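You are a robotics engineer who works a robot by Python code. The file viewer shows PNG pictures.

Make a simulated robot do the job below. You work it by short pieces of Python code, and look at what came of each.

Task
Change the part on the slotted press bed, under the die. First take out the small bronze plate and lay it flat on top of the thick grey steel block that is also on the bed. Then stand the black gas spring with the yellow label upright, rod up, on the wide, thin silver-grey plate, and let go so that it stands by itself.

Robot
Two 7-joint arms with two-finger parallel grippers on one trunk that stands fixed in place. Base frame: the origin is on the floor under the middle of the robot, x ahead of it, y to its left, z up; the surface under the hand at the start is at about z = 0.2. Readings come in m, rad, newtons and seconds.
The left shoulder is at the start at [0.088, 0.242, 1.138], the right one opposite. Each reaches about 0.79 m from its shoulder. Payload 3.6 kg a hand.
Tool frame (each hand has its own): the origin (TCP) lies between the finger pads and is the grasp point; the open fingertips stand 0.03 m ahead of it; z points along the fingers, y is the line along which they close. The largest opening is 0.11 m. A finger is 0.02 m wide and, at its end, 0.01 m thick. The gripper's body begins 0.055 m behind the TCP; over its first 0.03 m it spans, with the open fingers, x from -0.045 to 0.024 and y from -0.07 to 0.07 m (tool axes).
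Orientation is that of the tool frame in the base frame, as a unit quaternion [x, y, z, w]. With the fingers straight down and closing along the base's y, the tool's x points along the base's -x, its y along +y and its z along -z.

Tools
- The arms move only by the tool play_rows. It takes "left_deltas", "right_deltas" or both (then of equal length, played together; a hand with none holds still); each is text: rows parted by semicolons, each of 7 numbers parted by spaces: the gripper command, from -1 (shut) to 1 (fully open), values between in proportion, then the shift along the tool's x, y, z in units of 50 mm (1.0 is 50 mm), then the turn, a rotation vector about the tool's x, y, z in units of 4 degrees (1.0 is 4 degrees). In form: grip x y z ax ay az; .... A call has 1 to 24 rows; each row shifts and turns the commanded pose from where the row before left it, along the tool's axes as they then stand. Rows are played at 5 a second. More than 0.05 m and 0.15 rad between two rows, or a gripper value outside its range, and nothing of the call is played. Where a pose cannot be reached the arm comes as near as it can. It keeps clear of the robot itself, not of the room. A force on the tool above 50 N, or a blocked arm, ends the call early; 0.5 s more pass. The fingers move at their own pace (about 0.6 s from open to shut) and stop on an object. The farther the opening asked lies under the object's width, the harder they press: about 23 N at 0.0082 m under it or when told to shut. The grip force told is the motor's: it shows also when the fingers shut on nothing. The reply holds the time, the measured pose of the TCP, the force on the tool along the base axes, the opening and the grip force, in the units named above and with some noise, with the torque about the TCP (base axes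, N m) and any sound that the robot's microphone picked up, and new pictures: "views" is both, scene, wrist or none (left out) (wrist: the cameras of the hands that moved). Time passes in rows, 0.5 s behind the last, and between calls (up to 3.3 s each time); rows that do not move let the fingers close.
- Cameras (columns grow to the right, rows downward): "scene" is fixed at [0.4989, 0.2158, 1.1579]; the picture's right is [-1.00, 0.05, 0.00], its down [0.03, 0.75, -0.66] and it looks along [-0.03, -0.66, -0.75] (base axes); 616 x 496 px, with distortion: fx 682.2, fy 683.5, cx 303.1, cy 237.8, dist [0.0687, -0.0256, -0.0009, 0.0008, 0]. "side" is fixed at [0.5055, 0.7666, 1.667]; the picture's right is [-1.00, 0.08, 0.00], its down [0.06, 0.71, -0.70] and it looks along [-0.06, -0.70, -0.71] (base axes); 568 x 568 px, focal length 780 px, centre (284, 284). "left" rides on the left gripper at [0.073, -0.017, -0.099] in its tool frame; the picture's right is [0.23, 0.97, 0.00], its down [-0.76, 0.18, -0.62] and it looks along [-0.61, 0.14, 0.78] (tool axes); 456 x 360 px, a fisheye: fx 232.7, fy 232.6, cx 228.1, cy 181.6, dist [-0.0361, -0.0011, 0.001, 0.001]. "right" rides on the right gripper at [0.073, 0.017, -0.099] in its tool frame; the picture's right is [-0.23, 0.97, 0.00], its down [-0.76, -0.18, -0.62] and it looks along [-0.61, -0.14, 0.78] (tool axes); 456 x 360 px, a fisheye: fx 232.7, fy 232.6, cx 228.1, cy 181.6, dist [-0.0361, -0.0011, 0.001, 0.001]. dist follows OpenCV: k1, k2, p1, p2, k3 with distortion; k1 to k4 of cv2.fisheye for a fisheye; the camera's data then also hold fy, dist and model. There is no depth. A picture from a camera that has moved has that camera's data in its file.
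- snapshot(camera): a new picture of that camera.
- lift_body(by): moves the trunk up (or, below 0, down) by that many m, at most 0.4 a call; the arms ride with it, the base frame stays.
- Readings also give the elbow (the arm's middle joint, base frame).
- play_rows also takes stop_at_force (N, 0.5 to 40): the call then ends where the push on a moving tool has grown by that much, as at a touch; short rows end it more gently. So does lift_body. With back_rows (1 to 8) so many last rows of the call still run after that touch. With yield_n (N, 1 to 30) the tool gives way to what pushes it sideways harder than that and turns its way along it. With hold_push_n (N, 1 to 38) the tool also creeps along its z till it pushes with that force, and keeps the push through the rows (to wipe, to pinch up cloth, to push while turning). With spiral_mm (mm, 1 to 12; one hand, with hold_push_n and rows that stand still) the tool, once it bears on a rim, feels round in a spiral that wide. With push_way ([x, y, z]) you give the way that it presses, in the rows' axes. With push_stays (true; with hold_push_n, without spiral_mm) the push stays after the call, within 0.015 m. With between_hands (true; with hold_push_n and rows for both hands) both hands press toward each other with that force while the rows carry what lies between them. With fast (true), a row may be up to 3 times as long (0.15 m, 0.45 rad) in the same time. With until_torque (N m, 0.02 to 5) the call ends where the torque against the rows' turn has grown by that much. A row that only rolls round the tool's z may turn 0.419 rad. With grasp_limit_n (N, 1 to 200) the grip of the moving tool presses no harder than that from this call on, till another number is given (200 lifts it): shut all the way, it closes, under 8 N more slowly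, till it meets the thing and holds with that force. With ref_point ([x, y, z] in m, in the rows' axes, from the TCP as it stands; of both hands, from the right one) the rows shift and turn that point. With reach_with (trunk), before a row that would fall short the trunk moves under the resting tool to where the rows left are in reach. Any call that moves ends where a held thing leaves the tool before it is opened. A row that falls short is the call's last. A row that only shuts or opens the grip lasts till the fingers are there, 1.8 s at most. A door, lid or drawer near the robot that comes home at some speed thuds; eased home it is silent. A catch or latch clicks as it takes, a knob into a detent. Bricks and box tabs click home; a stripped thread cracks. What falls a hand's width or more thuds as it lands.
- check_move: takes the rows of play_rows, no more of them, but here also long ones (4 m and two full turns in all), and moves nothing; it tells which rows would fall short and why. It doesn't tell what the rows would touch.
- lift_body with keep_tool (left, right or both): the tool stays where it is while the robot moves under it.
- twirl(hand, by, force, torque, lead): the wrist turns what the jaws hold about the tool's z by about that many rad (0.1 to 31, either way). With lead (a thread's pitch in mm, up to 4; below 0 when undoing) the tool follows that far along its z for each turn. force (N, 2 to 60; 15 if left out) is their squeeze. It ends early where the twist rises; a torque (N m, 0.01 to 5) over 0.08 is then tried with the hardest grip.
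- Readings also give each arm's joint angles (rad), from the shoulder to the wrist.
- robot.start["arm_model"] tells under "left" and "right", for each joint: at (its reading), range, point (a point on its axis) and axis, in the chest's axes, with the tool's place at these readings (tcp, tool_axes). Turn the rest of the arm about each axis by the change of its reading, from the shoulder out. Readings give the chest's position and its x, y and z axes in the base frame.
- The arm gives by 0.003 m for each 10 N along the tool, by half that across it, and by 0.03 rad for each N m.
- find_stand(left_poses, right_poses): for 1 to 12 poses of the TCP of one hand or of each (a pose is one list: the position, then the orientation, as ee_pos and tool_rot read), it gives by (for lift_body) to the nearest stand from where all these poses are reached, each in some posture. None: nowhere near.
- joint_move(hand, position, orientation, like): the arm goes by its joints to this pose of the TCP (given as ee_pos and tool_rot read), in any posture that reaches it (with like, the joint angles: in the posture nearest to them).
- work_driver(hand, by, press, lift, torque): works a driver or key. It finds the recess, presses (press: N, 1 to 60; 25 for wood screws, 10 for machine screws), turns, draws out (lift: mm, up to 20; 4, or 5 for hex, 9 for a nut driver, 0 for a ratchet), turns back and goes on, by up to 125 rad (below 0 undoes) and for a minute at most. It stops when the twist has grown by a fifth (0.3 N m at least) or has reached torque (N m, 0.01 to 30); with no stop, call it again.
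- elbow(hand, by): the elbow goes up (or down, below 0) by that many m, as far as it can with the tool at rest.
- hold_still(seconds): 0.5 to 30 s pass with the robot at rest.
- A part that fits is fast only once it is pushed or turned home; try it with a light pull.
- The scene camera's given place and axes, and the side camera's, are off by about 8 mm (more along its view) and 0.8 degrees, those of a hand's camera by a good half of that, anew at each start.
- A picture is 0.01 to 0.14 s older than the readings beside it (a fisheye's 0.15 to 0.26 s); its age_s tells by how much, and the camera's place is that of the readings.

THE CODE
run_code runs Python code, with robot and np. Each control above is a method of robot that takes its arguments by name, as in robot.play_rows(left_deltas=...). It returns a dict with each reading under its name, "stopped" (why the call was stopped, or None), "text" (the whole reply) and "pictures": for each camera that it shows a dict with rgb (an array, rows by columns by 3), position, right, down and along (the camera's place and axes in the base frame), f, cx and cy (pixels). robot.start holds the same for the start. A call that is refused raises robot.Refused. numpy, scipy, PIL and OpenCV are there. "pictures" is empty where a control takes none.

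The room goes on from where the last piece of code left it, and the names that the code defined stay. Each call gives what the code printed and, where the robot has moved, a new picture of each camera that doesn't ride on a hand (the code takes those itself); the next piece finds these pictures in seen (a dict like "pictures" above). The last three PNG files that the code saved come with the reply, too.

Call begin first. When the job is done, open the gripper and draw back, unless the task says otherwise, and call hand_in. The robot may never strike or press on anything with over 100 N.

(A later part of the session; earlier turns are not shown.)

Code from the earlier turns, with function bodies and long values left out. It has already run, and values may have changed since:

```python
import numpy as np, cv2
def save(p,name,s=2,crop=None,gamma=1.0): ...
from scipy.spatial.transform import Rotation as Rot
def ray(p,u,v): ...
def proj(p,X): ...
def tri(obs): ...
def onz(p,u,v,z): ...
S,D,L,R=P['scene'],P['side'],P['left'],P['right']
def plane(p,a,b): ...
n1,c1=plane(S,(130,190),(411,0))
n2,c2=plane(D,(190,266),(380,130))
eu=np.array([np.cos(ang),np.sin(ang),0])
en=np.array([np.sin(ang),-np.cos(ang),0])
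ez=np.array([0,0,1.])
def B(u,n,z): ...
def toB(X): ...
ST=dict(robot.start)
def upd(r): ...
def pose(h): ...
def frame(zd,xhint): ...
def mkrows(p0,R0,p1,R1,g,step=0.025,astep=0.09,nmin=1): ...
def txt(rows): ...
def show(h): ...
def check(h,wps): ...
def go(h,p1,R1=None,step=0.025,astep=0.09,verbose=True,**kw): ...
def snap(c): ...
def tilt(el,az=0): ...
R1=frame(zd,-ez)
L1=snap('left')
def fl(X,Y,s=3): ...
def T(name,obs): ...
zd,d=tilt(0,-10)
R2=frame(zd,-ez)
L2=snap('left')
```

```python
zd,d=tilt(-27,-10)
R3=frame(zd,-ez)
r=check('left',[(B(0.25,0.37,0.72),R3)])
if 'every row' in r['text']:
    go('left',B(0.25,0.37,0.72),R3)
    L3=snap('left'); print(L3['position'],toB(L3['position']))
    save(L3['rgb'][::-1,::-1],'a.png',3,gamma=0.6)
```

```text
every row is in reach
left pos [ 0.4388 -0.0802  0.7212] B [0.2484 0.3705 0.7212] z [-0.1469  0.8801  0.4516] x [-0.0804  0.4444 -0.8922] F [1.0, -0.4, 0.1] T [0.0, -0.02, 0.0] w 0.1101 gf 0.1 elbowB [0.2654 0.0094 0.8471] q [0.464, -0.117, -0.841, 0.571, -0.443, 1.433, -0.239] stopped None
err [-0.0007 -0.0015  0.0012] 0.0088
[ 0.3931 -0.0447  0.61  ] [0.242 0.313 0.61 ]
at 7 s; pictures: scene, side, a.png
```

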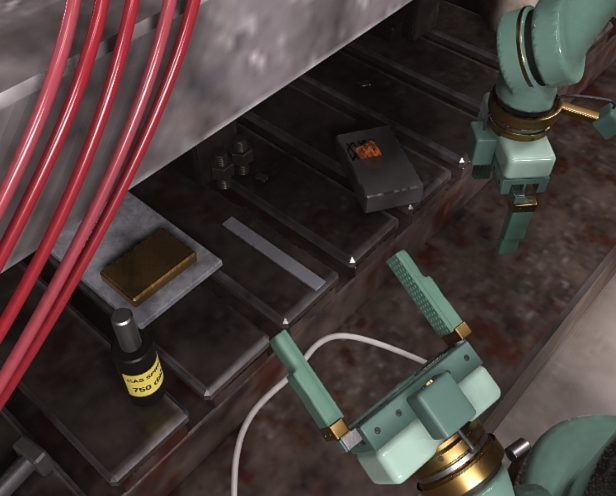

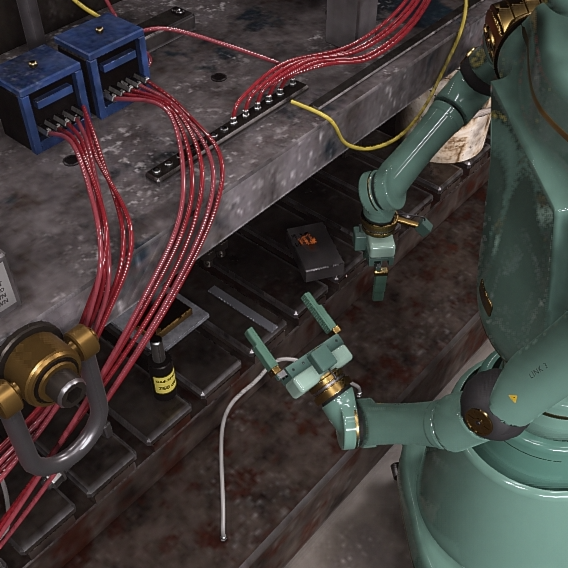

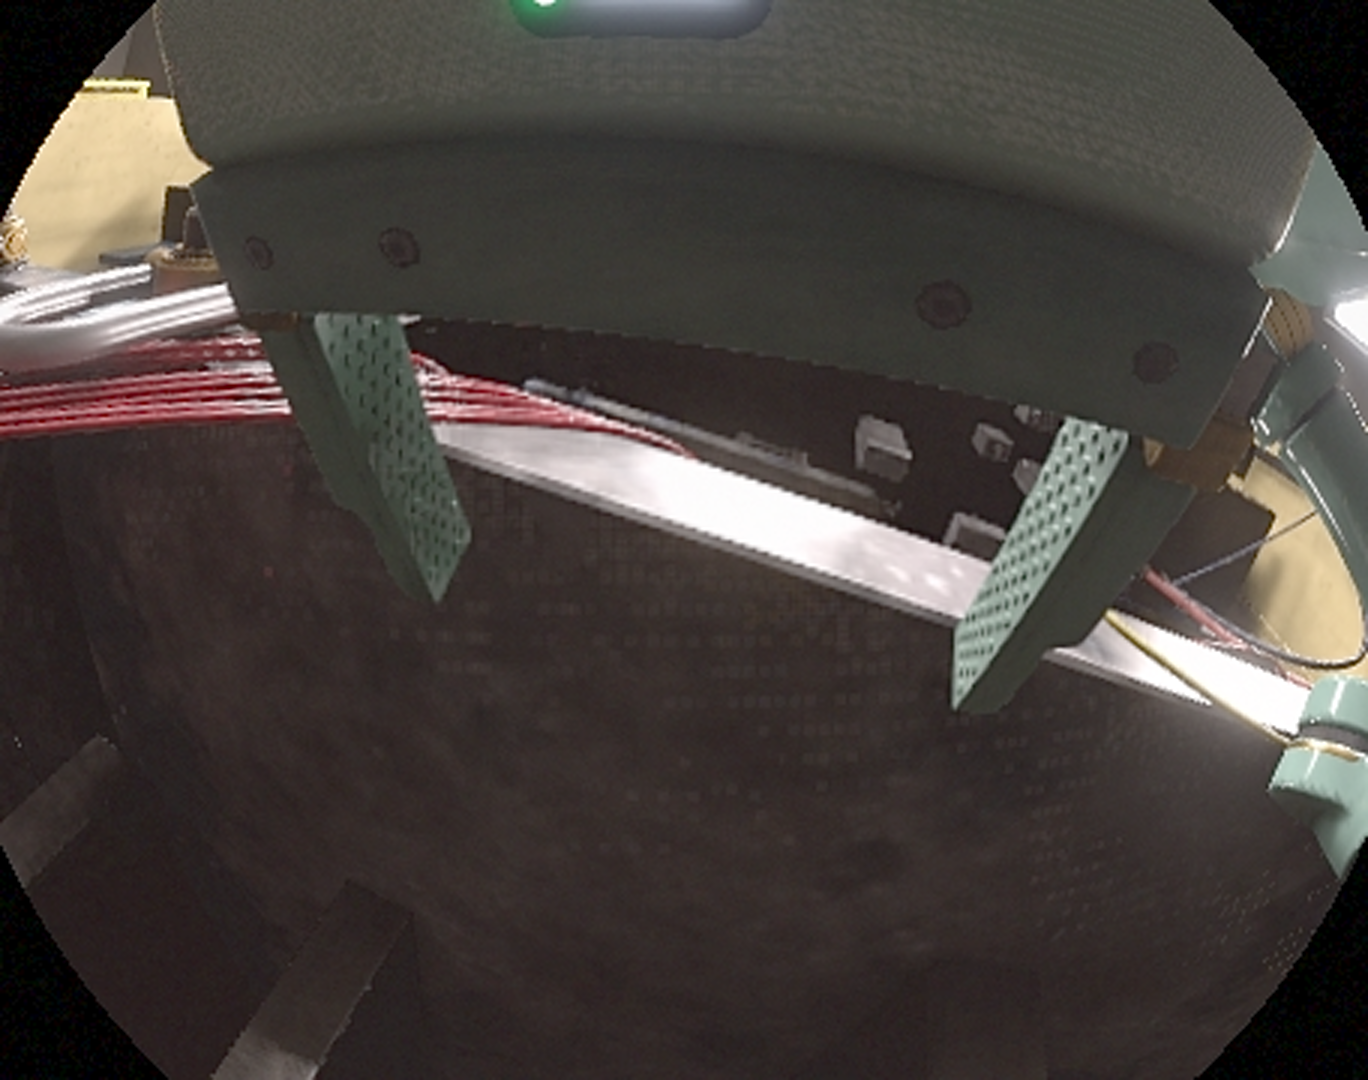

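```python
n3,c3=plane(L3,fl(450,455),fl(950,627))
for nn,cc in [(n1,c1),(n2,c2)]:
    for u in [0.3,0,-0.3]:
        X=np.linalg.solve(np.array([nn,n3,eu]),[cc,c3,u]); print(X.round(3),toB(X))
# upper edge
n4,c4=plane(L3,fl(700,460),fl(980,565)); n5,c5=plane(D,(225,190),(400,78))
for u in [0.3,0]:
    X=np.linalg.solve(np.array([n5,n4,eu]),[c5,c4,u]); print('top',X.round(3),toB(X))
T('yellow low',[(D,365,149),(L3,*fl(1310,748))])
T('postL top',[(L2,*fl(455,597)),(L3,*fl(352,882))])
for n,a in [('postL a',fl(415,755)),('postL b',fl(478,770)),('postR a',fl(885,845)),('bolt',fl(175,790)),('bolth',fl(335,850)),('silver fl',fl(637,745)),('silver fr',fl(765,762)),('hole',fl(704,774))]:
    print(n,toB(onz(L1,*a,0.357 if 'silver' not in n and n!='hole' else 0.368)))
def P7(p,Rr): return [*map(float,p),*map(float,Rr.as_quat())]
for h in ['right','left']:
  for el in [90,70,55,40]:
    zd,d=tilt(el,0)
    Rg=frame(zd,-en)
    r=robot.find_stand(**{h+'_poses':[P7(B(0.17,0.798,0.40),Rg)]}); print(h,el,'y||u',r['text'])
  for el in [90,70,55]:
    zd,d=tilt(el,-90)
    Rg=frame(zd,-d)
    r=robot.find_stand(**{h+'_poses':[P7(B(0.17,0.798,0.40),Rg)]}); print(h,el,'y||n, pointing -u',r['text'])
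    zd,d=tilt(el,90)
    Rg=frame(zd,-d)
    r=robot.find_stand(**{h+'_poses':[P7(B(0.17,0.798,0.40),Rg)]}); print(h,el,'y||n, pointing +u',r['text'])
```

```text
[ 0.535 -0.102  0.896] [0.3    0.4549 0.8956]
[ 0.326 -0.317  0.897] [0.     0.4544 0.8974]
[ 0.116 -0.532  0.899] [-0.3     0.4539  0.8993]
[ 0.531 -0.098  0.885] [0.3    0.4495 0.8847]
[ 0.319 -0.31   0.878] [0.     0.445  0.8784]
[ 0.107 -0.522  0.872] [-0.3     0.4404  0.8721]
top [ 0.53  -0.097  0.979] [0.3    0.4476 0.9793]
top [ 0.32  -0.311  0.963] [-0.      0.4465  0.9635]
yellow low [ 0.2547 -0.3674  0.8449] B [-0.0858  0.4387  0.8449] [0.0151, 0.0151]
postL top [ 0.9028 -0.2693  0.8586] B [0.4363 0.835  0.8586] [0.0009, 0.0009]
postL a [0.4559 0.9118 0.357 ]
postL b [0.3887 0.9151 0.357 ]
postR a [-0.0239  0.8782  0.357 ]
bolt [0.5787 0.6619 0.357 ]
bolth [0.4362 0.6694 0.357 ]
silver fl [0.2319 1.095  0.368 ]
silver fr [0.0666 1.1108 0.368 ]
hole [0.1533 1.018  0.368 ]
right 90 y||u by: None
right 70 y||u by: None
right 55 y||u by: None
right 40 y||u by: None
right 90 y||n, pointing -u by: None
right 90 y||n, pointing +u by: None
right 70 y||n, pointing -u by: None
right 70 y||n, pointing +u by: None
right 55 y||n, pointing -u by: None
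right 55 y||n, pointing +u by: None
left 90 y||u by: None
left 70 y||u by: None
left 55 y||u by: None
left 40 y||u by: None
left 90 y||n, pointing -u by: None
left 90 y||n, pointing +u by: None
left 70 y||n, pointing -u by: None
left 70 y||n, pointing +u by: None
left 55 y||n, pointing -u by: None
left 55 y||n, pointing +u by: None
at 7 s; pictures: scene, side
```

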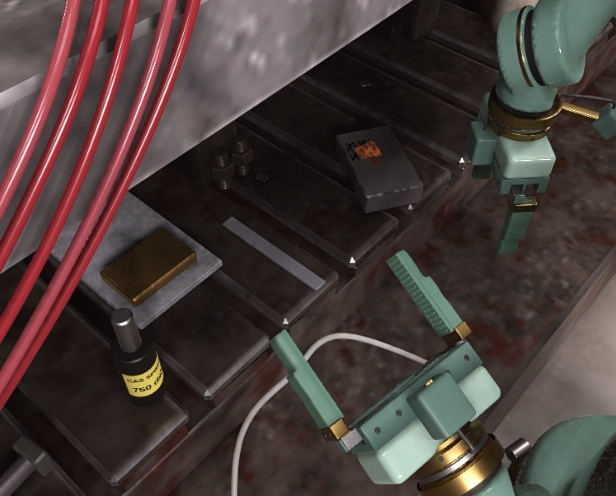

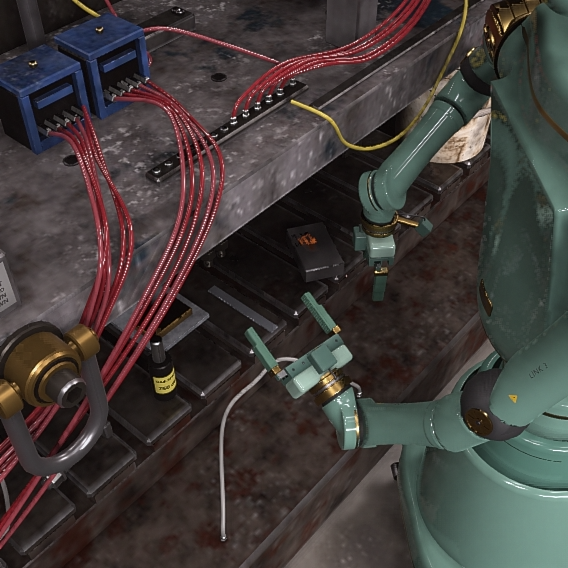

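```python
import time
def fs(h,p,Rg):
    r=robot.find_stand(**{h+'_poses':[P7(p,Rg)]}); return r.get('by'),r
print(fs('right',*pose('right'))[1])
t=time.time()
for nn in [0.55,0.6,0.65,0.7,0.74,0.78]:
    out=[]
    for el in [90,65,45,25,0]:
        zd,d=tilt(el,25)
        out.append(fs('right',B(0.17,nn,0.40),frame(zd,-d*np.sin(np.radians(el))-ez*np.cos(np.radians(el))))[0])
    print(nn,out,time.time()-t)
zd,d=tilt(45,25)
check('right',[(B(0.17,0.8,0.40),frame(zd,-d))])
```

```text
{'stopped': None, 'text': 'by: 0.0', 'by': 0.0, 'pictures': {}}
0.55 [-0.2, -0.2, -0.2, -0.2, -0.2] 0.5328724384307861
0.6 [-0.2, -0.2, -0.2, -0.2, -0.2] 1.0748248100280762
0.65 [-0.2, -0.2, -0.2, -0.2, None] 1.668215036392212
0.7 [None, -0.2, -0.2, -0.2, None] 2.21632719039917
0.74 [None, -0.2, -0.2, -0.2, None] 2.7555434703826904
0.78 [None, None, -0.2, None, None] 3.3183505535125732
right hand would fall short: row 3, 4, 5 (row 3: the arm is stretched; short by 0.007 m and 0.017 rad; the last pose is in reach with the trunk moved by -0.25 m; with reach_with the robot looks for a place from which the rows are in reach)
at 7 s; pictures: scene, side
```

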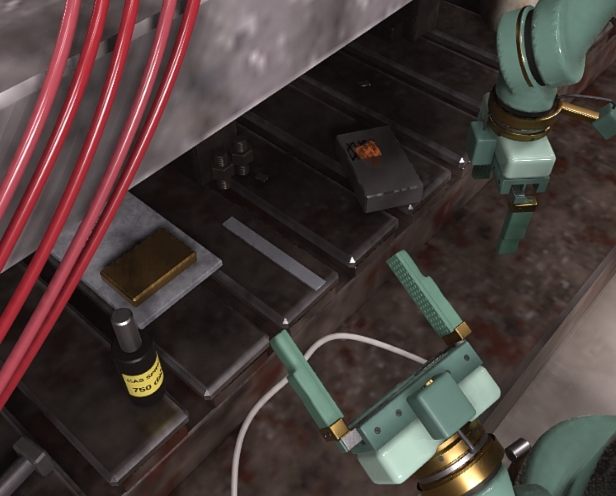

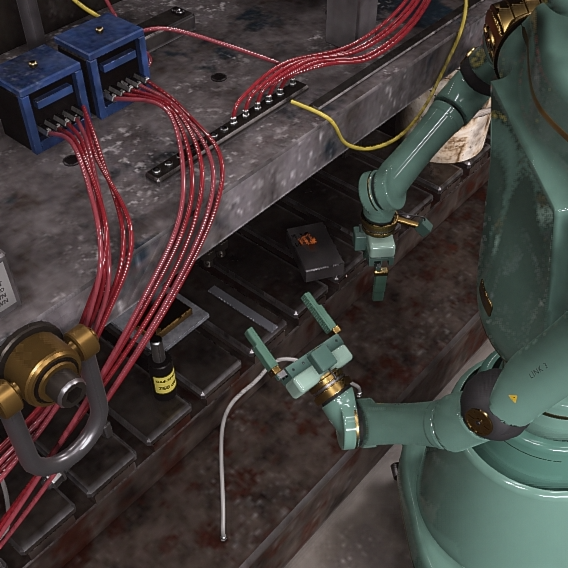

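```python
go('left',B(0.25,0.36,0.62),R1)
def shoulder(h):
    c=np.array(ST['chest position']);A=np.array(ST['chest axes'])
    return c+np.array([0.0195,0.2417 if h=='left' else -0.2417,0])@A
r=upd(robot.lift_body(by=-0.08)); print(r['text']); print(toB(shoulder('right')),toB(shoulder('left')))
```

```text
left pos [ 0.4329 -0.0692  0.6189] B [0.2522 0.3586 0.6189] z [-0.1492  0.8055 -0.5735] x [ 0.1103 -0.5628 -0.8192] F [-0.3, 0.0, -0.2] T [0.01, 0.02, 0.0] w 0.1101 gf 0.0 elbowB [ 0.356  -0.043   0.8543] q [0.6, 0.229, -1.332, 1.283, 0.045, -0.332, 0.682] stopped None
err [ 0.0005  0.0026 -0.0011] 0.013
time: 11.4
left_ee_pos: [0.4334, -0.0729, 0.5405]
left_tool_rot: [0.407, 0.788, -0.208, 0.412]
left_contact_force: [-0.5, 0.3, 0.5]
left_torque: [0.04, 0.0, 0.0]
left_gripper_width: 0.1101
left_gripper_force: 0.1
left_joint angles: [0.469, 0.199, -1.086, 1.381, 0.213, -0.398, 0.269]
left_elbow: [0.1919, 0.2754, 0.7499]
right_ee_pos: [0.2483, -0.3284, 0.5259]
right_tool_rot: [-0.001, 1.0, 0.0, -0.001]
right_contact_force: [1.7, -0.2, -0.1]
right_torque: [0.0, -0.03, 0.0]
right_gripper_width: 0.1099
right_gripper_force: 0.1
right_joint angles: [-0.143, 0.956, -0.552, 2.002, 0.846, -1.295, 1.124]
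right_elbow: [0.0617, -0.4881, 0.8709]
trunk travel left (down, up): [-0.175, 0.588]
chest position: [0.1001, -0.0008, 1.0616]
chest axes: [[0.9596, 0.0, -0.2813], [0.0, 1.0, 0.0002], [0.2813, -0.0002, 0.9596]]
[-0.091   0.2542  1.0561] [ 0.2555 -0.0828  1.0562]
at 11 s; pictures: scene, side
```

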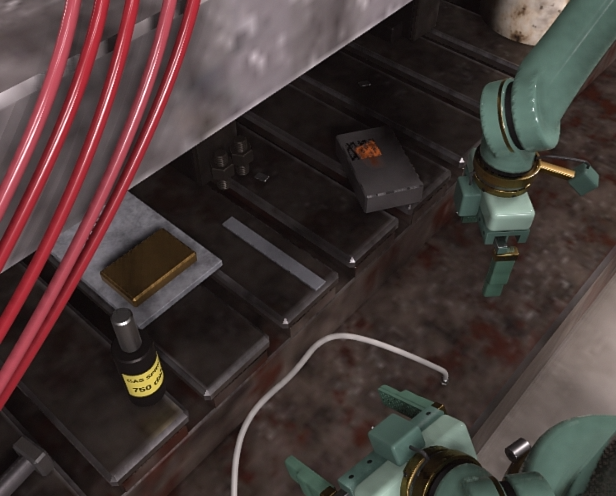

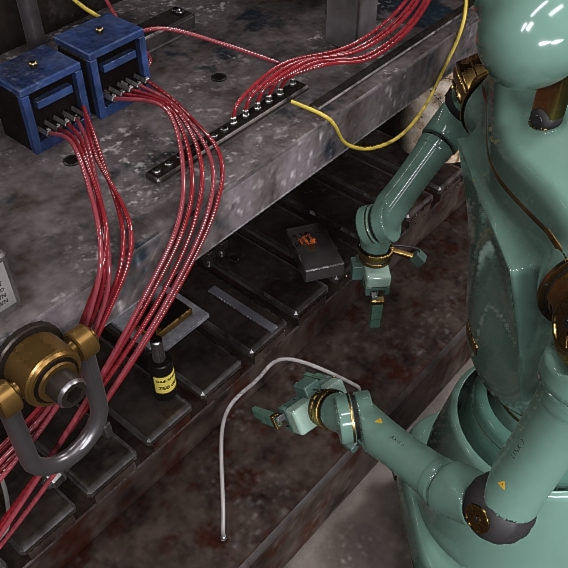

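```python
r=upd(robot.elbow(hand='right',by=-0.05)); show('right'); print(r['stopped'])
r=upd(robot.lift_body(by=-0.05,keep_tool='both')); show('right'); show('left'); print(toB(shoulder('right')),ST['trunk travel left (down, up)'])
```

```text
right pos [ 0.2488 -0.326   0.5253] B [-0.0603  0.4056  0.5253] z [-0.0014 -0.0043 -1.    ] x [-0.6986 -0.7155  0.004 ] F [0.7, 0.1, -0.7] T [0.02, 0.0, -0.02] w 0.1099 gf 0.1 elbowB [-0.2981  0.2827  0.8228] q [-0.326, 0.581, -0.134, 2.0, 0.843, -1.525, 0.796] stopped None
None
right pos [ 0.2499 -0.3287  0.5264] B [-0.0614  0.4083  0.5264] z [-0.0014 -0.0014 -1.    ] x [-0.6986 -0.7155  0.002 ] F [-0.5, 0.5, -0.5] T [0.0, -0.01, 0.01] w 0.1099 gf 0.0 elbowB [-0.3097  0.2896  0.8034] q [-0.407, 0.634, -0.044, 2.217, 0.908, -1.625, 0.887] stopped None
left pos [ 0.4337 -0.072   0.5397] B [0.2507 0.3611 0.5397] z [-0.1395  0.8082 -0.5722] x [ 0.1064 -0.5622 -0.8201] F [1.0, -0.1, 0.3] T [-0.02, -0.01, -0.01] w 0.1101 gf 0.1 elbowB [ 0.3452 -0.071   0.7022] q [0.461, 0.255, -1.051, 1.653, 0.232, -0.618, 0.33] stopped None
[-0.0743  0.2712  1.0055] [-0.125, 0.638]
at 14 s; pictures: scene, side
```

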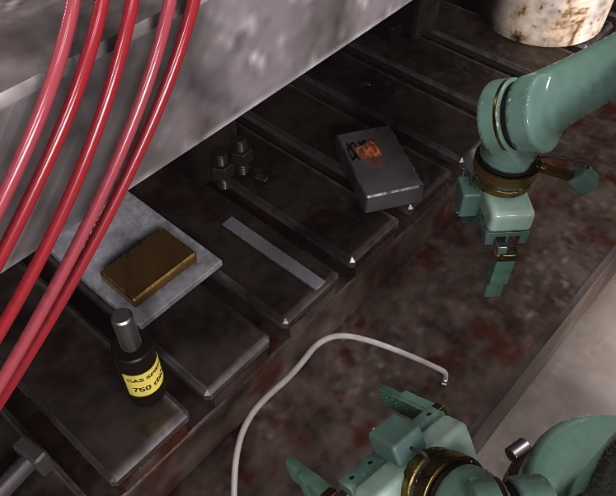

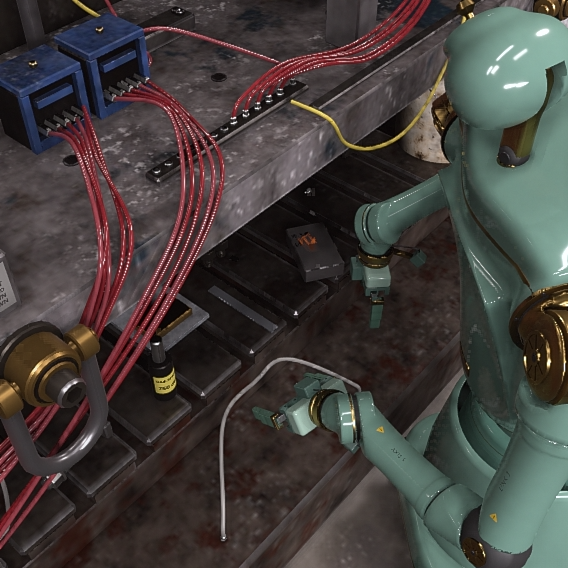

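```python
def Rt(el,az):
    zd,d=tilt(el,az); e=np.radians(el)
    return frame(zd,-d*np.sin(e)-ez*np.cos(e))
r=check('right',[(B(-0.03,0.54,0.53),Rt(60,15))])
go('right',B(-0.03,0.54,0.53),Rt(60,15))
r=upd(robot.lift_body(by=-0.05,keep_tool='both')); show('right'); show('left'); print(toB(shoulder('right')),ST['trunk travel left (down, up)'])
Ra=snap('right'); La=snap('left')
save(Ra['rgb'][::-1,::-1],'a.png',3,gamma=0.6)
save(La['rgb'][::-1,::-1],'b.png',3,gamma=0.6)
```

```text
every row is in reach
right pos [ 0.3634 -0.3987  0.5294] B [-0.0325  0.5385  0.5294] z [ 0.1317  0.4825 -0.8659] x [-0.2226 -0.8368 -0.5002] F [0.1, 0.3, 0.1] T [-0.02, 0.0, 0.02] w 0.1099 gf 0.1 elbowB [-0.2593  0.2552  0.7572] q [-0.274, 0.393, 0.12, 2.063, 0.389, -1.201, 1.038] stopped None
err [-0.0028 -0.0007 -0.0006] 0.0028
right pos [ 0.3633 -0.3986  0.5299] B [-0.0325  0.5383  0.5299] z [ 0.1326  0.4844 -0.8647] x [-0.2217 -0.8358 -0.5022] F [0.6, 0.2, 0.3] T [-0.02, 0.01, -0.01] w 0.1099 gf 0.0 elbowB [-0.2703  0.2565  0.7286] q [-0.33, 0.415, 0.213, 2.283, 0.49, -1.33, 1.08] stopped None
left pos [ 0.434  -0.0721  0.5395] B [0.2509 0.3614 0.5395] z [-0.1425  0.807  -0.5732] x [ 0.1069 -0.5631 -0.8194] F [0.5, -0.4, 0.4] T [-0.02, 0.0, 0.01] w 0.1101 gf 0.0 elbowB [ 0.3493 -0.0749  0.646 ] q [0.459, 0.274, -1.014, 1.894, 0.264, -0.84, 0.367] stopped None
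[-0.0564  0.288   0.9516] [-0.075, 0.688]
at 18 s; pictures: scene, side, a.png, b.png
```

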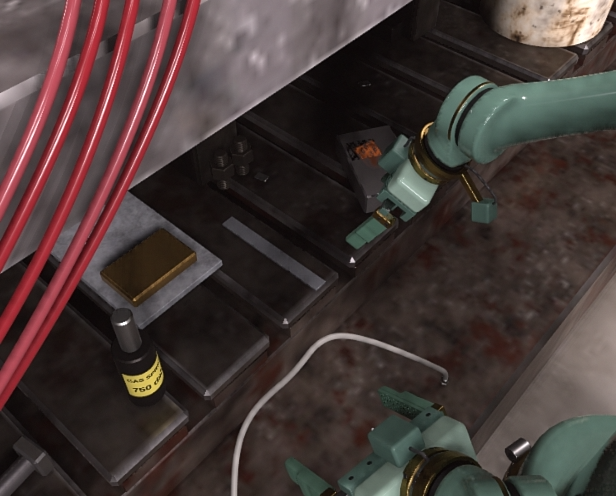

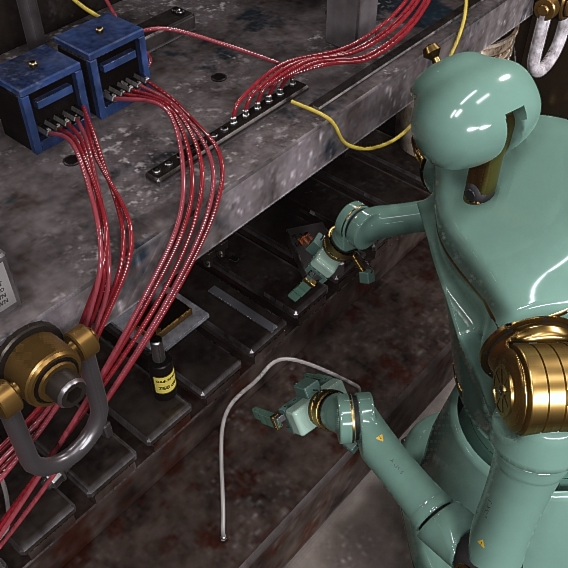

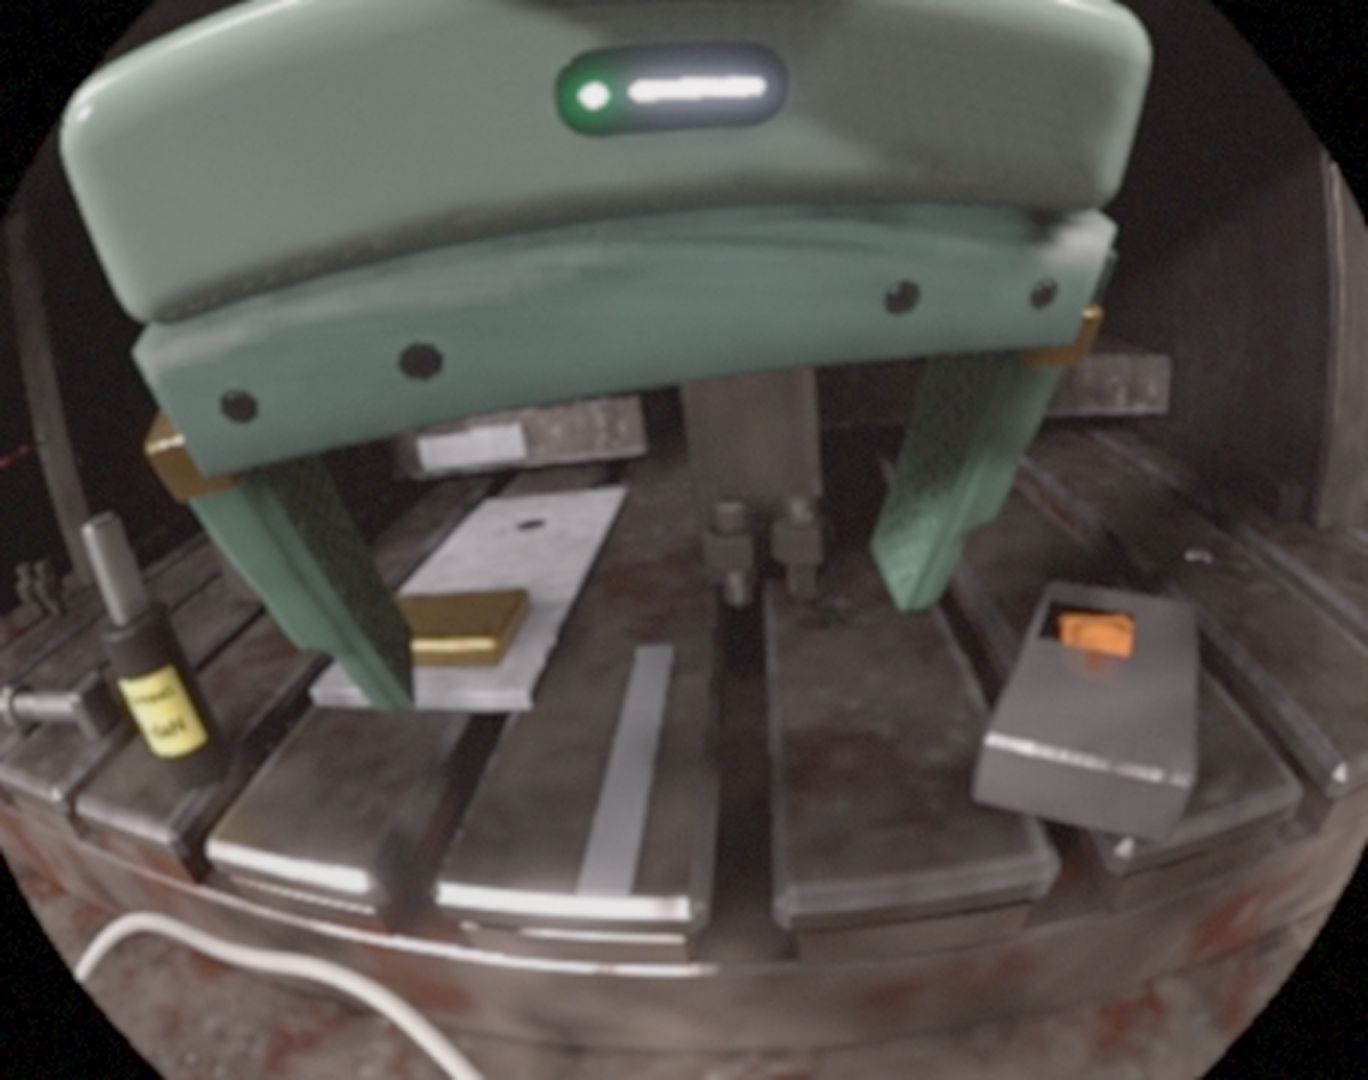

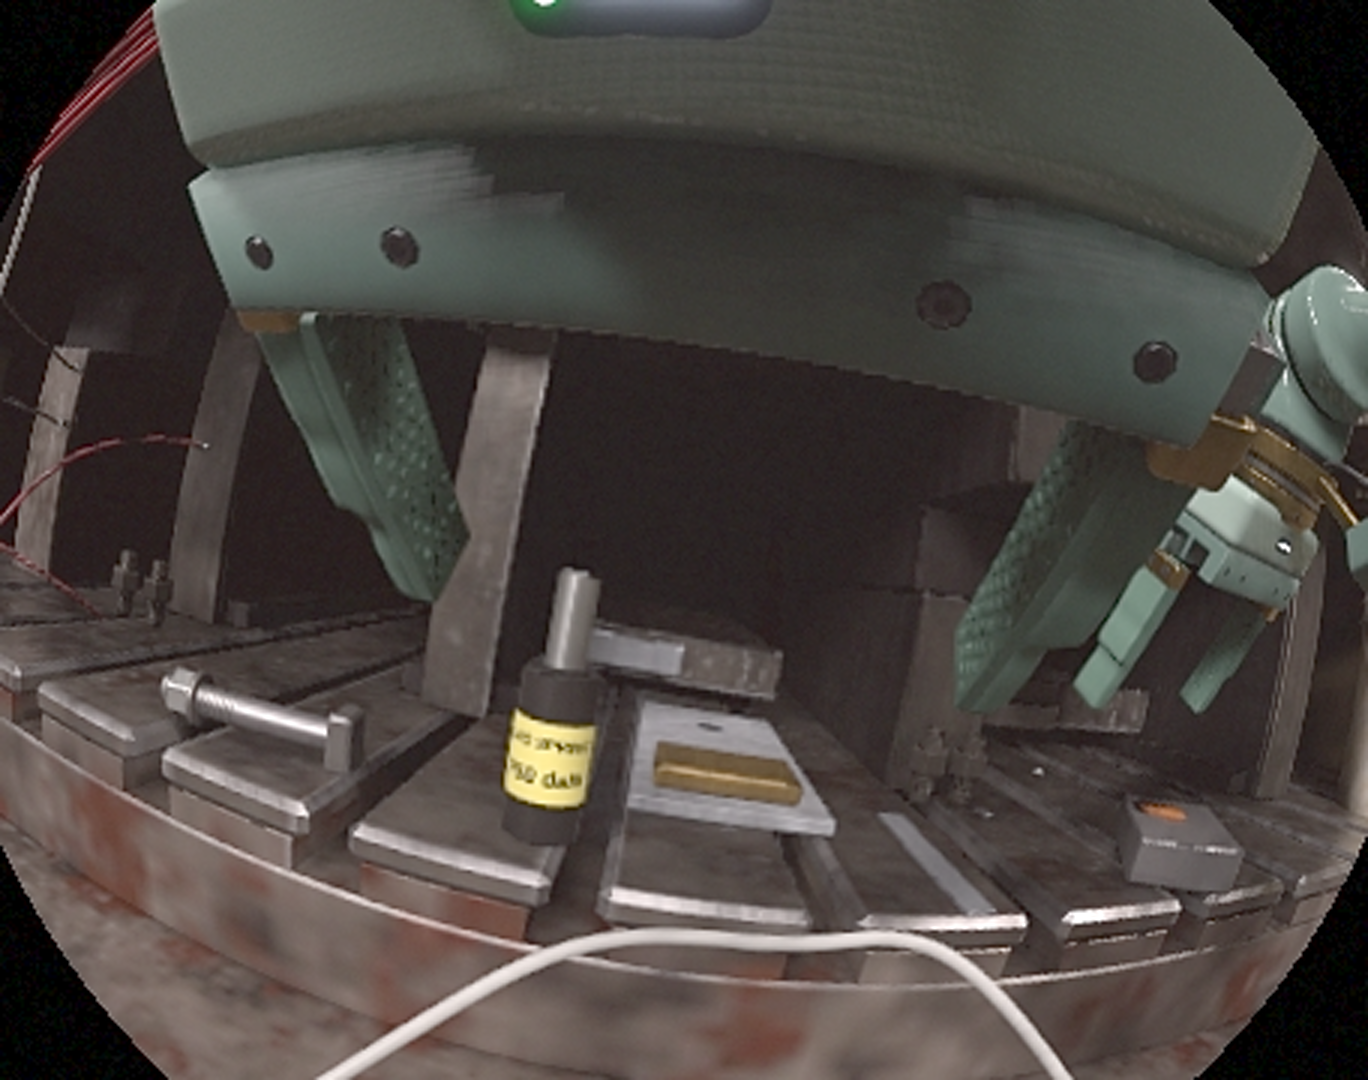

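```python
go('right',B(0.02,0.60,0.51),Rt(60,20))
r=upd(robot.lift_body(by=-0.04,keep_tool='both')); show('right'); show('left'); print(toB(shoulder('right')),ST['trunk travel left (down, up)'])
if not r['stopped']:
    r=upd(robot.lift_body(by=-0.033,keep_tool='both')); show('right'); show('left'); print(toB(shoulder('right')),ST['trunk travel left (down, up)'])
print(r['text'])
Rb=snap('right')
save(Rb['rgb'][::-1,::-1],'a.png',3,gamma=0.6)
```

```text
right pos [ 0.4441 -0.4039  0.5066] B [0.0201 0.6    0.5066] z [ 0.1659  0.4685 -0.8678] x [-0.2971 -0.8153 -0.4969] F [-0.3, -0.3, -0.3] T [-0.02, 0.0, 0.02] w 0.1099 gf 0.1 elbowB [-0.2322  0.319   0.6958] q [-0.037, 0.487, 0.103, 2.054, 0.567, -1.354, 1.004] stopped None
err [ 0.      0.0001 -0.0034] 0.0056
right pos [ 0.4443 -0.4037  0.5064] B [0.0203 0.6    0.5064] z [ 0.1685  0.4693 -0.8668] x [-0.2958 -0.8148 -0.4987] F [-1.1, 0.3, 0.2] T [0.03, 0.0, 0.01] w 0.1099 gf 0.0 elbowB [-0.2384  0.333   0.6708] q [-0.063, 0.52, 0.175, 2.217, 0.654, -1.468, 1.063] stopped None
left pos [ 0.4329 -0.0718  0.5395] B [0.2503 0.3604 0.5395] z [-0.1395  0.8082 -0.5722] x [ 0.1064 -0.5622 -0.8201] F [0.9, 0.3, -0.7] T [0.0, -0.02, 0.0] w 0.1101 gf 0.1 elbowB [ 0.3508 -0.0715  0.6052] q [0.466, 0.267, -0.998, 2.056, 0.288, -1.007, 0.393] stopped None
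[-0.0445  0.301   0.9134] [-0.035, 0.728]
right pos [ 0.4446 -0.4038  0.5067] B [0.0205 0.6003 0.5067] z [ 0.1706  0.4678 -0.8672] x [-0.2976 -0.8145 -0.498 ] F [-0.1, -0.3, 1.1] T [-0.01, -0.02, -0.02] w 0.1099 gf 0.1 elbowB [-0.242   0.3373  0.649 ] q [-0.077, 0.543, 0.253, 2.347, 0.747, -1.571, 1.114] stopped None
left pos [ 0.4328 -0.0717  0.5394] B [0.2503 0.3603 0.5394] z [-0.1395  0.8082 -0.5722] x [ 0.1064 -0.5622 -0.8201] F [-0.2, 0.2, -0.3] T [0.05, -0.01, 0.03] w 0.1101 gf 0.0 elbowB [ 0.3491 -0.0629  0.5721] q [0.471, 0.243, -0.988, 2.183, 0.309, -1.155, 0.408] stopped None
[-0.0328  0.3131  0.88  ] [-0.002, 0.761]
time: 21.7
left_ee_pos: [0.4328, -0.0717, 0.5394]
left_tool_rot: [0.406, 0.788, -0.208, 0.413]
left_contact_force: [-0.2, 0.2, -0.3]
left_torque: [0.05, -0.01, 0.03]
left_gripper_width: 0.1101
left_gripper_force: 0.0
left_joint angles: [0.471, 0.243, -0.988, 2.183, 0.309, -1.155, 0.408]
left_elbow: [0.1983, 0.2941, 0.5721]
right_ee_pos: [0.4446, -0.4038, 0.5067]
right_tool_rot: [0.202, 0.945, -0.054, 0.252]
right_contact_force: [-0.1, -0.3, 1.1]
right_torque: [-0.01, -0.02, -0.02]
right_gripper_width: 0.1099
right_gripper_force: 0.1
right_joint angles: [-0.077, 0.543, 0.253, 2.347, 0.747, -1.571, 1.114]
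right_elbow: [0.0731, -0.4086, 0.649]
trunk travel left (down, up): [-0.002, 0.761]
chest position: [0.1848, -0.0001, 0.89]
chest axes: [[0.8584, 0.0001, -0.5129], [0.0, 1.0, 0.0002], [0.5129, -0.0001, 0.8584]]
at 22 s; pictures: scene, side, a.png
```

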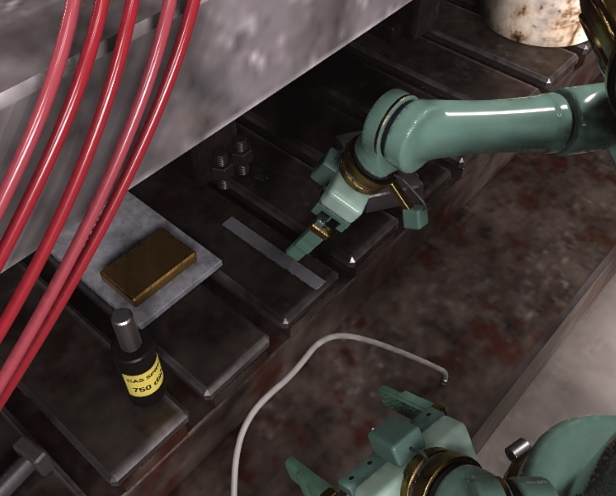

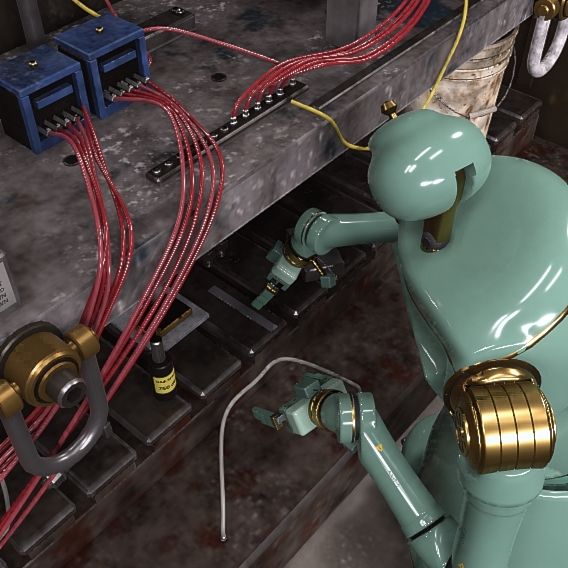

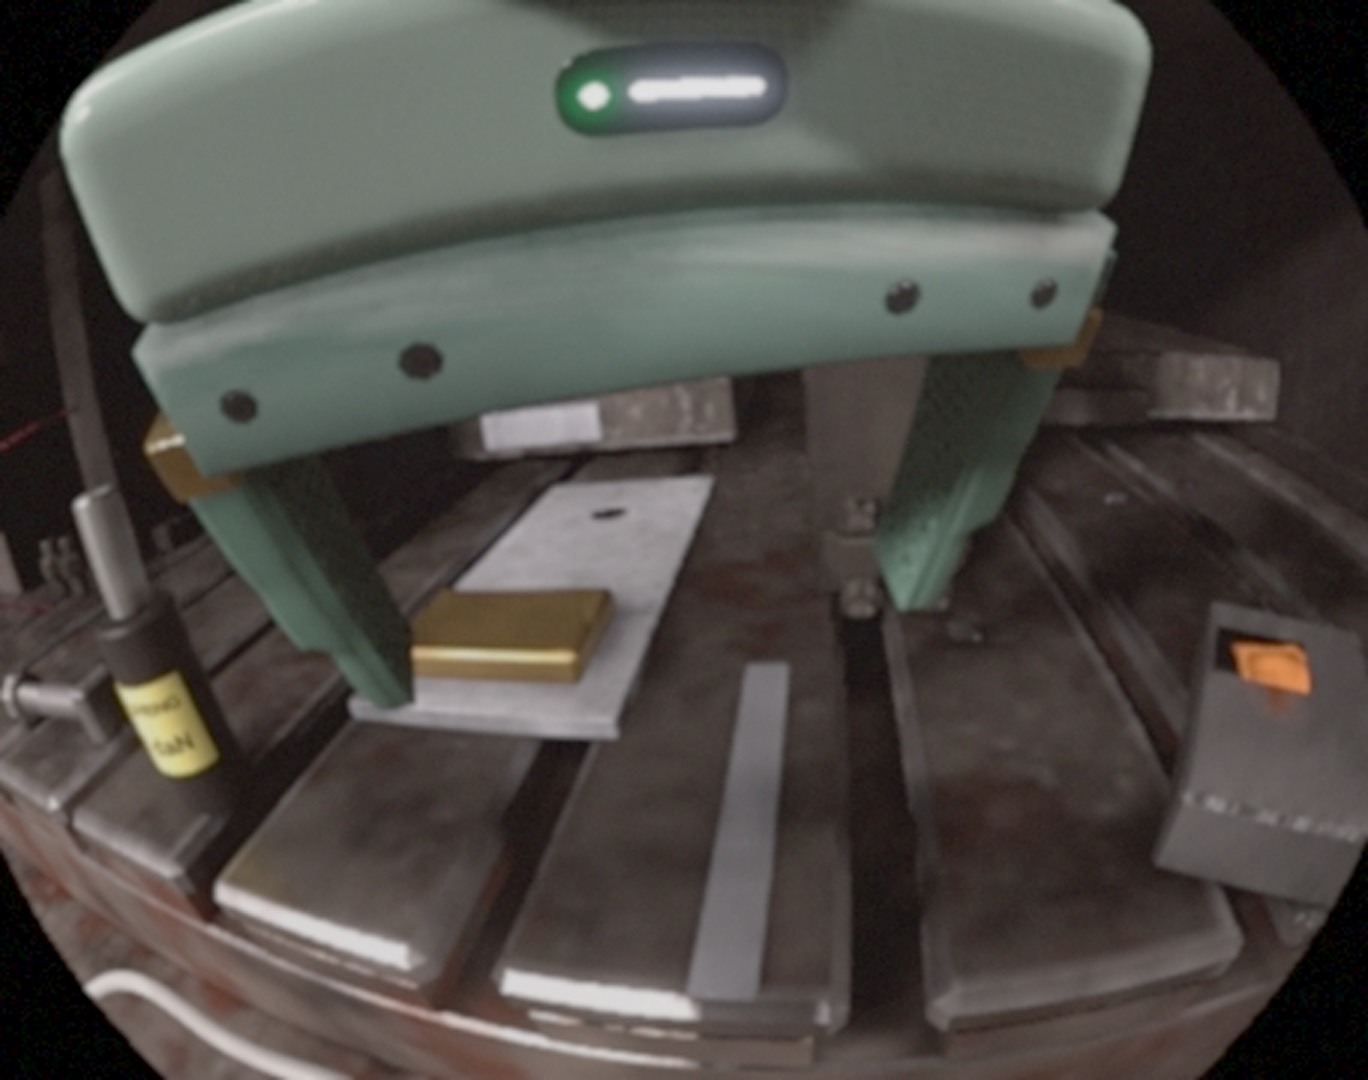

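```python
AM=robot.start['arm_model']
def fk(h,q,full=False):
    m=AM[h]; Rr=np.eye(3); t=np.zeros(3); pts=[]
    for i in range(7):
        a=np.array(m['axis'][i]);a/=np.linalg.norm(a);p=np.array(m['point'][i])
        pts.append(Rr@p+t)
        Ri=Rot.from_rotvec(a*(q[i]-m['at'][i])).as_matrix()
        t=t+Rr@(p-Ri@p); Rr=Rr@Ri
    A=np.array(ST['chest axes']).T; c=np.array(ST['chest position'])
    tcp=c+A@(Rr@np.array(m['tcp'])+t); Rm=A@Rr@np.array(m['tool_axes']).T
    if full: return tcp,Rot.from_matrix(Rm),[c+A@p for p in pts]
    return tcp,Rot.from_matrix(Rm)
p,Rr,pts=fk('right',ST['right_joint angles'],True); print(p-pose('right')[0],(Rr.inv()*pose('right')[1]).magnitude()); print([toB(x) for x in pts])
sh=shoulder('right')
for el in [90,80,75,70,65,55]:
    Rg=Rt(el,90); zt=Rg.apply([0,0,1])
    tip=B(0.17,0.798,0.374); pg=tip-0.03*zt
    for dz in [0,0.05]:
        w=pg+dz*ez-0.19*zt
        print(el,dz,round(np.linalg.norm(w-sh),3),end=' ')
        check('right',[(B(0.1,0.72,0.50),Rg),(pg+dz*ez,Rg)])
```

```text
[-0.00072551  0.00072431  0.00150525] 0.0022108628853567064
[array([0.0161, 0.2656, 0.8801]), array([-0.0326,  0.313 ,  0.8801]), array([-0.0995,  0.3136,  0.8147]), array([-0.2425,  0.3374,  0.6488]), array([-0.1725,  0.4034,  0.6403]), array([-0.0116,  0.5102,  0.6729]), array([-0.0023,  0.5359,  0.6252])]
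90 0 0.598 every row is in reach
90 0.05 0.576 every row is in reach
80 0 0.588 every row is in reach
80 0.05 0.565 every row is in reach
75 0 0.585 every row is in reach
75 0.05 0.562 every row is in reach
70 0 0.584 every row is in reach
70 0.05 0.56 every row is in reach
65 0 0.584 every row is in reach
65 0.05 0.56 every row is in reach
55 0 0.589 every row is in reach
55 0.05 0.563 every row is in reach
at 22 s; pictures: scene, side
```

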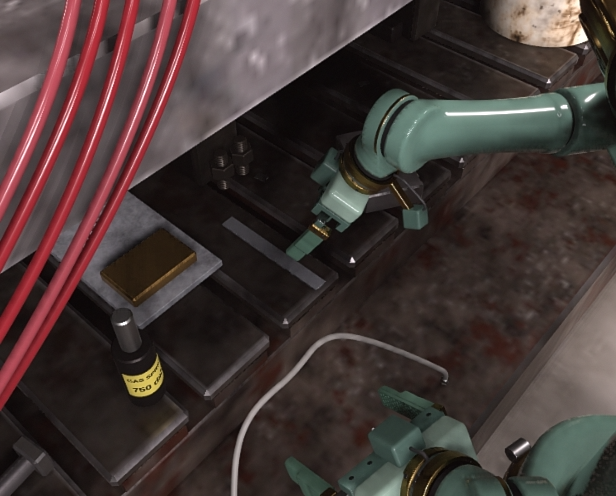

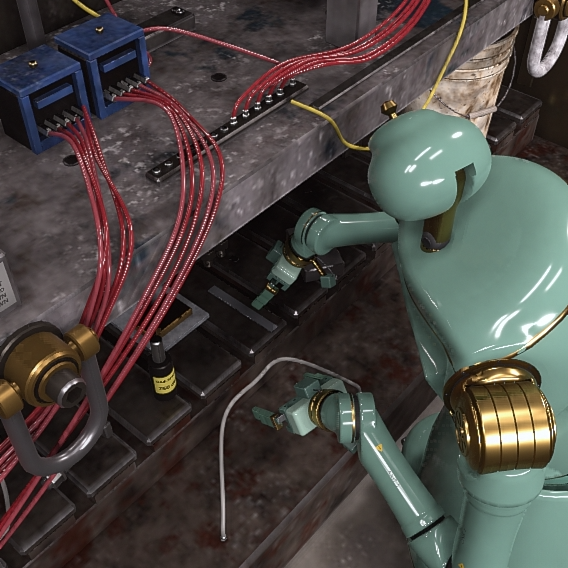

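```python
T('upper blk ll',[(L2,*fl(955,927)),(La,*fl(1008,482))])
T('mid blk ul',[(L2,*fl(855,950)),(La,*fl(922,508)),(L1,*fl(925,565))])
T('low blk ul',[(L2,*fl(848,1038)),(La,*fl(915,593)),(L1,*fl(918,652))])
T('post base',[(S,203,186),(L1,*fl(897,845))])
T('rod top',[(S,121.5,316),(L1,*fl(559,672)),(La,*fl(578,573)),(Ra,*fl(99,520)),(Rb,*fl(93,492))])
T('bronze nr',[(S,195.5,252),(L1,*fl(789,856)),(La,*fl(801,783)),(Ra,*fl(498,644)),(Rb,*fl(579,655))])
T('bronze fr',[(S,162,228),(L1,*fl(776,820)),(La,*fl(786,760)),(Ra,*fl(528,590)),(Rb,*fl(611,590))])
T('hole',[(L1,*fl(704,774)),(La,*fl(710,727)),(Ra,*fl(530,524)),(Rb,*fl(609,513))])
Rg=Rt(82,90)
go('right',B(0.10,0.72,0.50),Rg)
Rc=snap('right'); Lc=snap('left')
save(Rc['rgb'][::-1,::-1],'a.png',3,gamma=0.6)
save(Lc['rgb'][::-1,::-1],'b.png',3,gamma=0.6)
```

```text
upper blk ll [ 0.5328 -0.5701  0.6607] B [-0.0373  0.7794  0.6607] [0.0018, 0.0018]
mid blk ul [ 0.6363 -0.6197  0.6415] B [-7.000e-04  8.882e-01  6.415e-01] [0.0056, 0.0046, 0.0035]
low blk ul [ 0.6329 -0.6323  0.5564] B [-0.0121  0.8946  0.5564] [0.0044, 0.0054, 0.004]
post base [ 0.6169 -0.631   0.3531] B [-0.0223  0.8822  0.3531] [0.0161, 0.0161]
rod top [ 0.6822 -0.2455  0.5207] B [0.2996 0.6602 0.5207] [0.0056, 0.003, 0.0024, 0.0018, 0.0005]
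bronze nr [ 0.6238 -0.4522  0.3832] B [0.1107 0.7625 0.3832] [0.0063, 0.0044, 0.0027, 0.0017, 0.0013]
bronze fr [ 0.6756 -0.5023  0.3839] B [0.1109 0.8345 0.3839] [0.0082, 0.0074, 0.0039, 0.0025, 0.0033]
hole [ 0.8261 -0.5837  0.3695] B [0.1575 0.9992 0.3695] [0.0044, 0.0023, 0.001, 0.0021]
right pos [ 0.5855 -0.429   0.5014] B [0.1006 0.7188 0.5014] z [ 0.1394 -0.0021 -0.9902] x [-0.9902  0.004  -0.1394] F [0.4, -0.1, 0.0] T [0.0, 0.05, -0.02] w 0.1099 gf 0.1 elbowB [-0.1512  0.5358  0.6916] q [0.798, 0.901, -0.284, 1.593, 1.58, -1.819, -0.04] stopped None
err [-0.0004  0.0013  0.0014] 0.0045
at 25 s; pictures: scene, side, a.png, b.png
```

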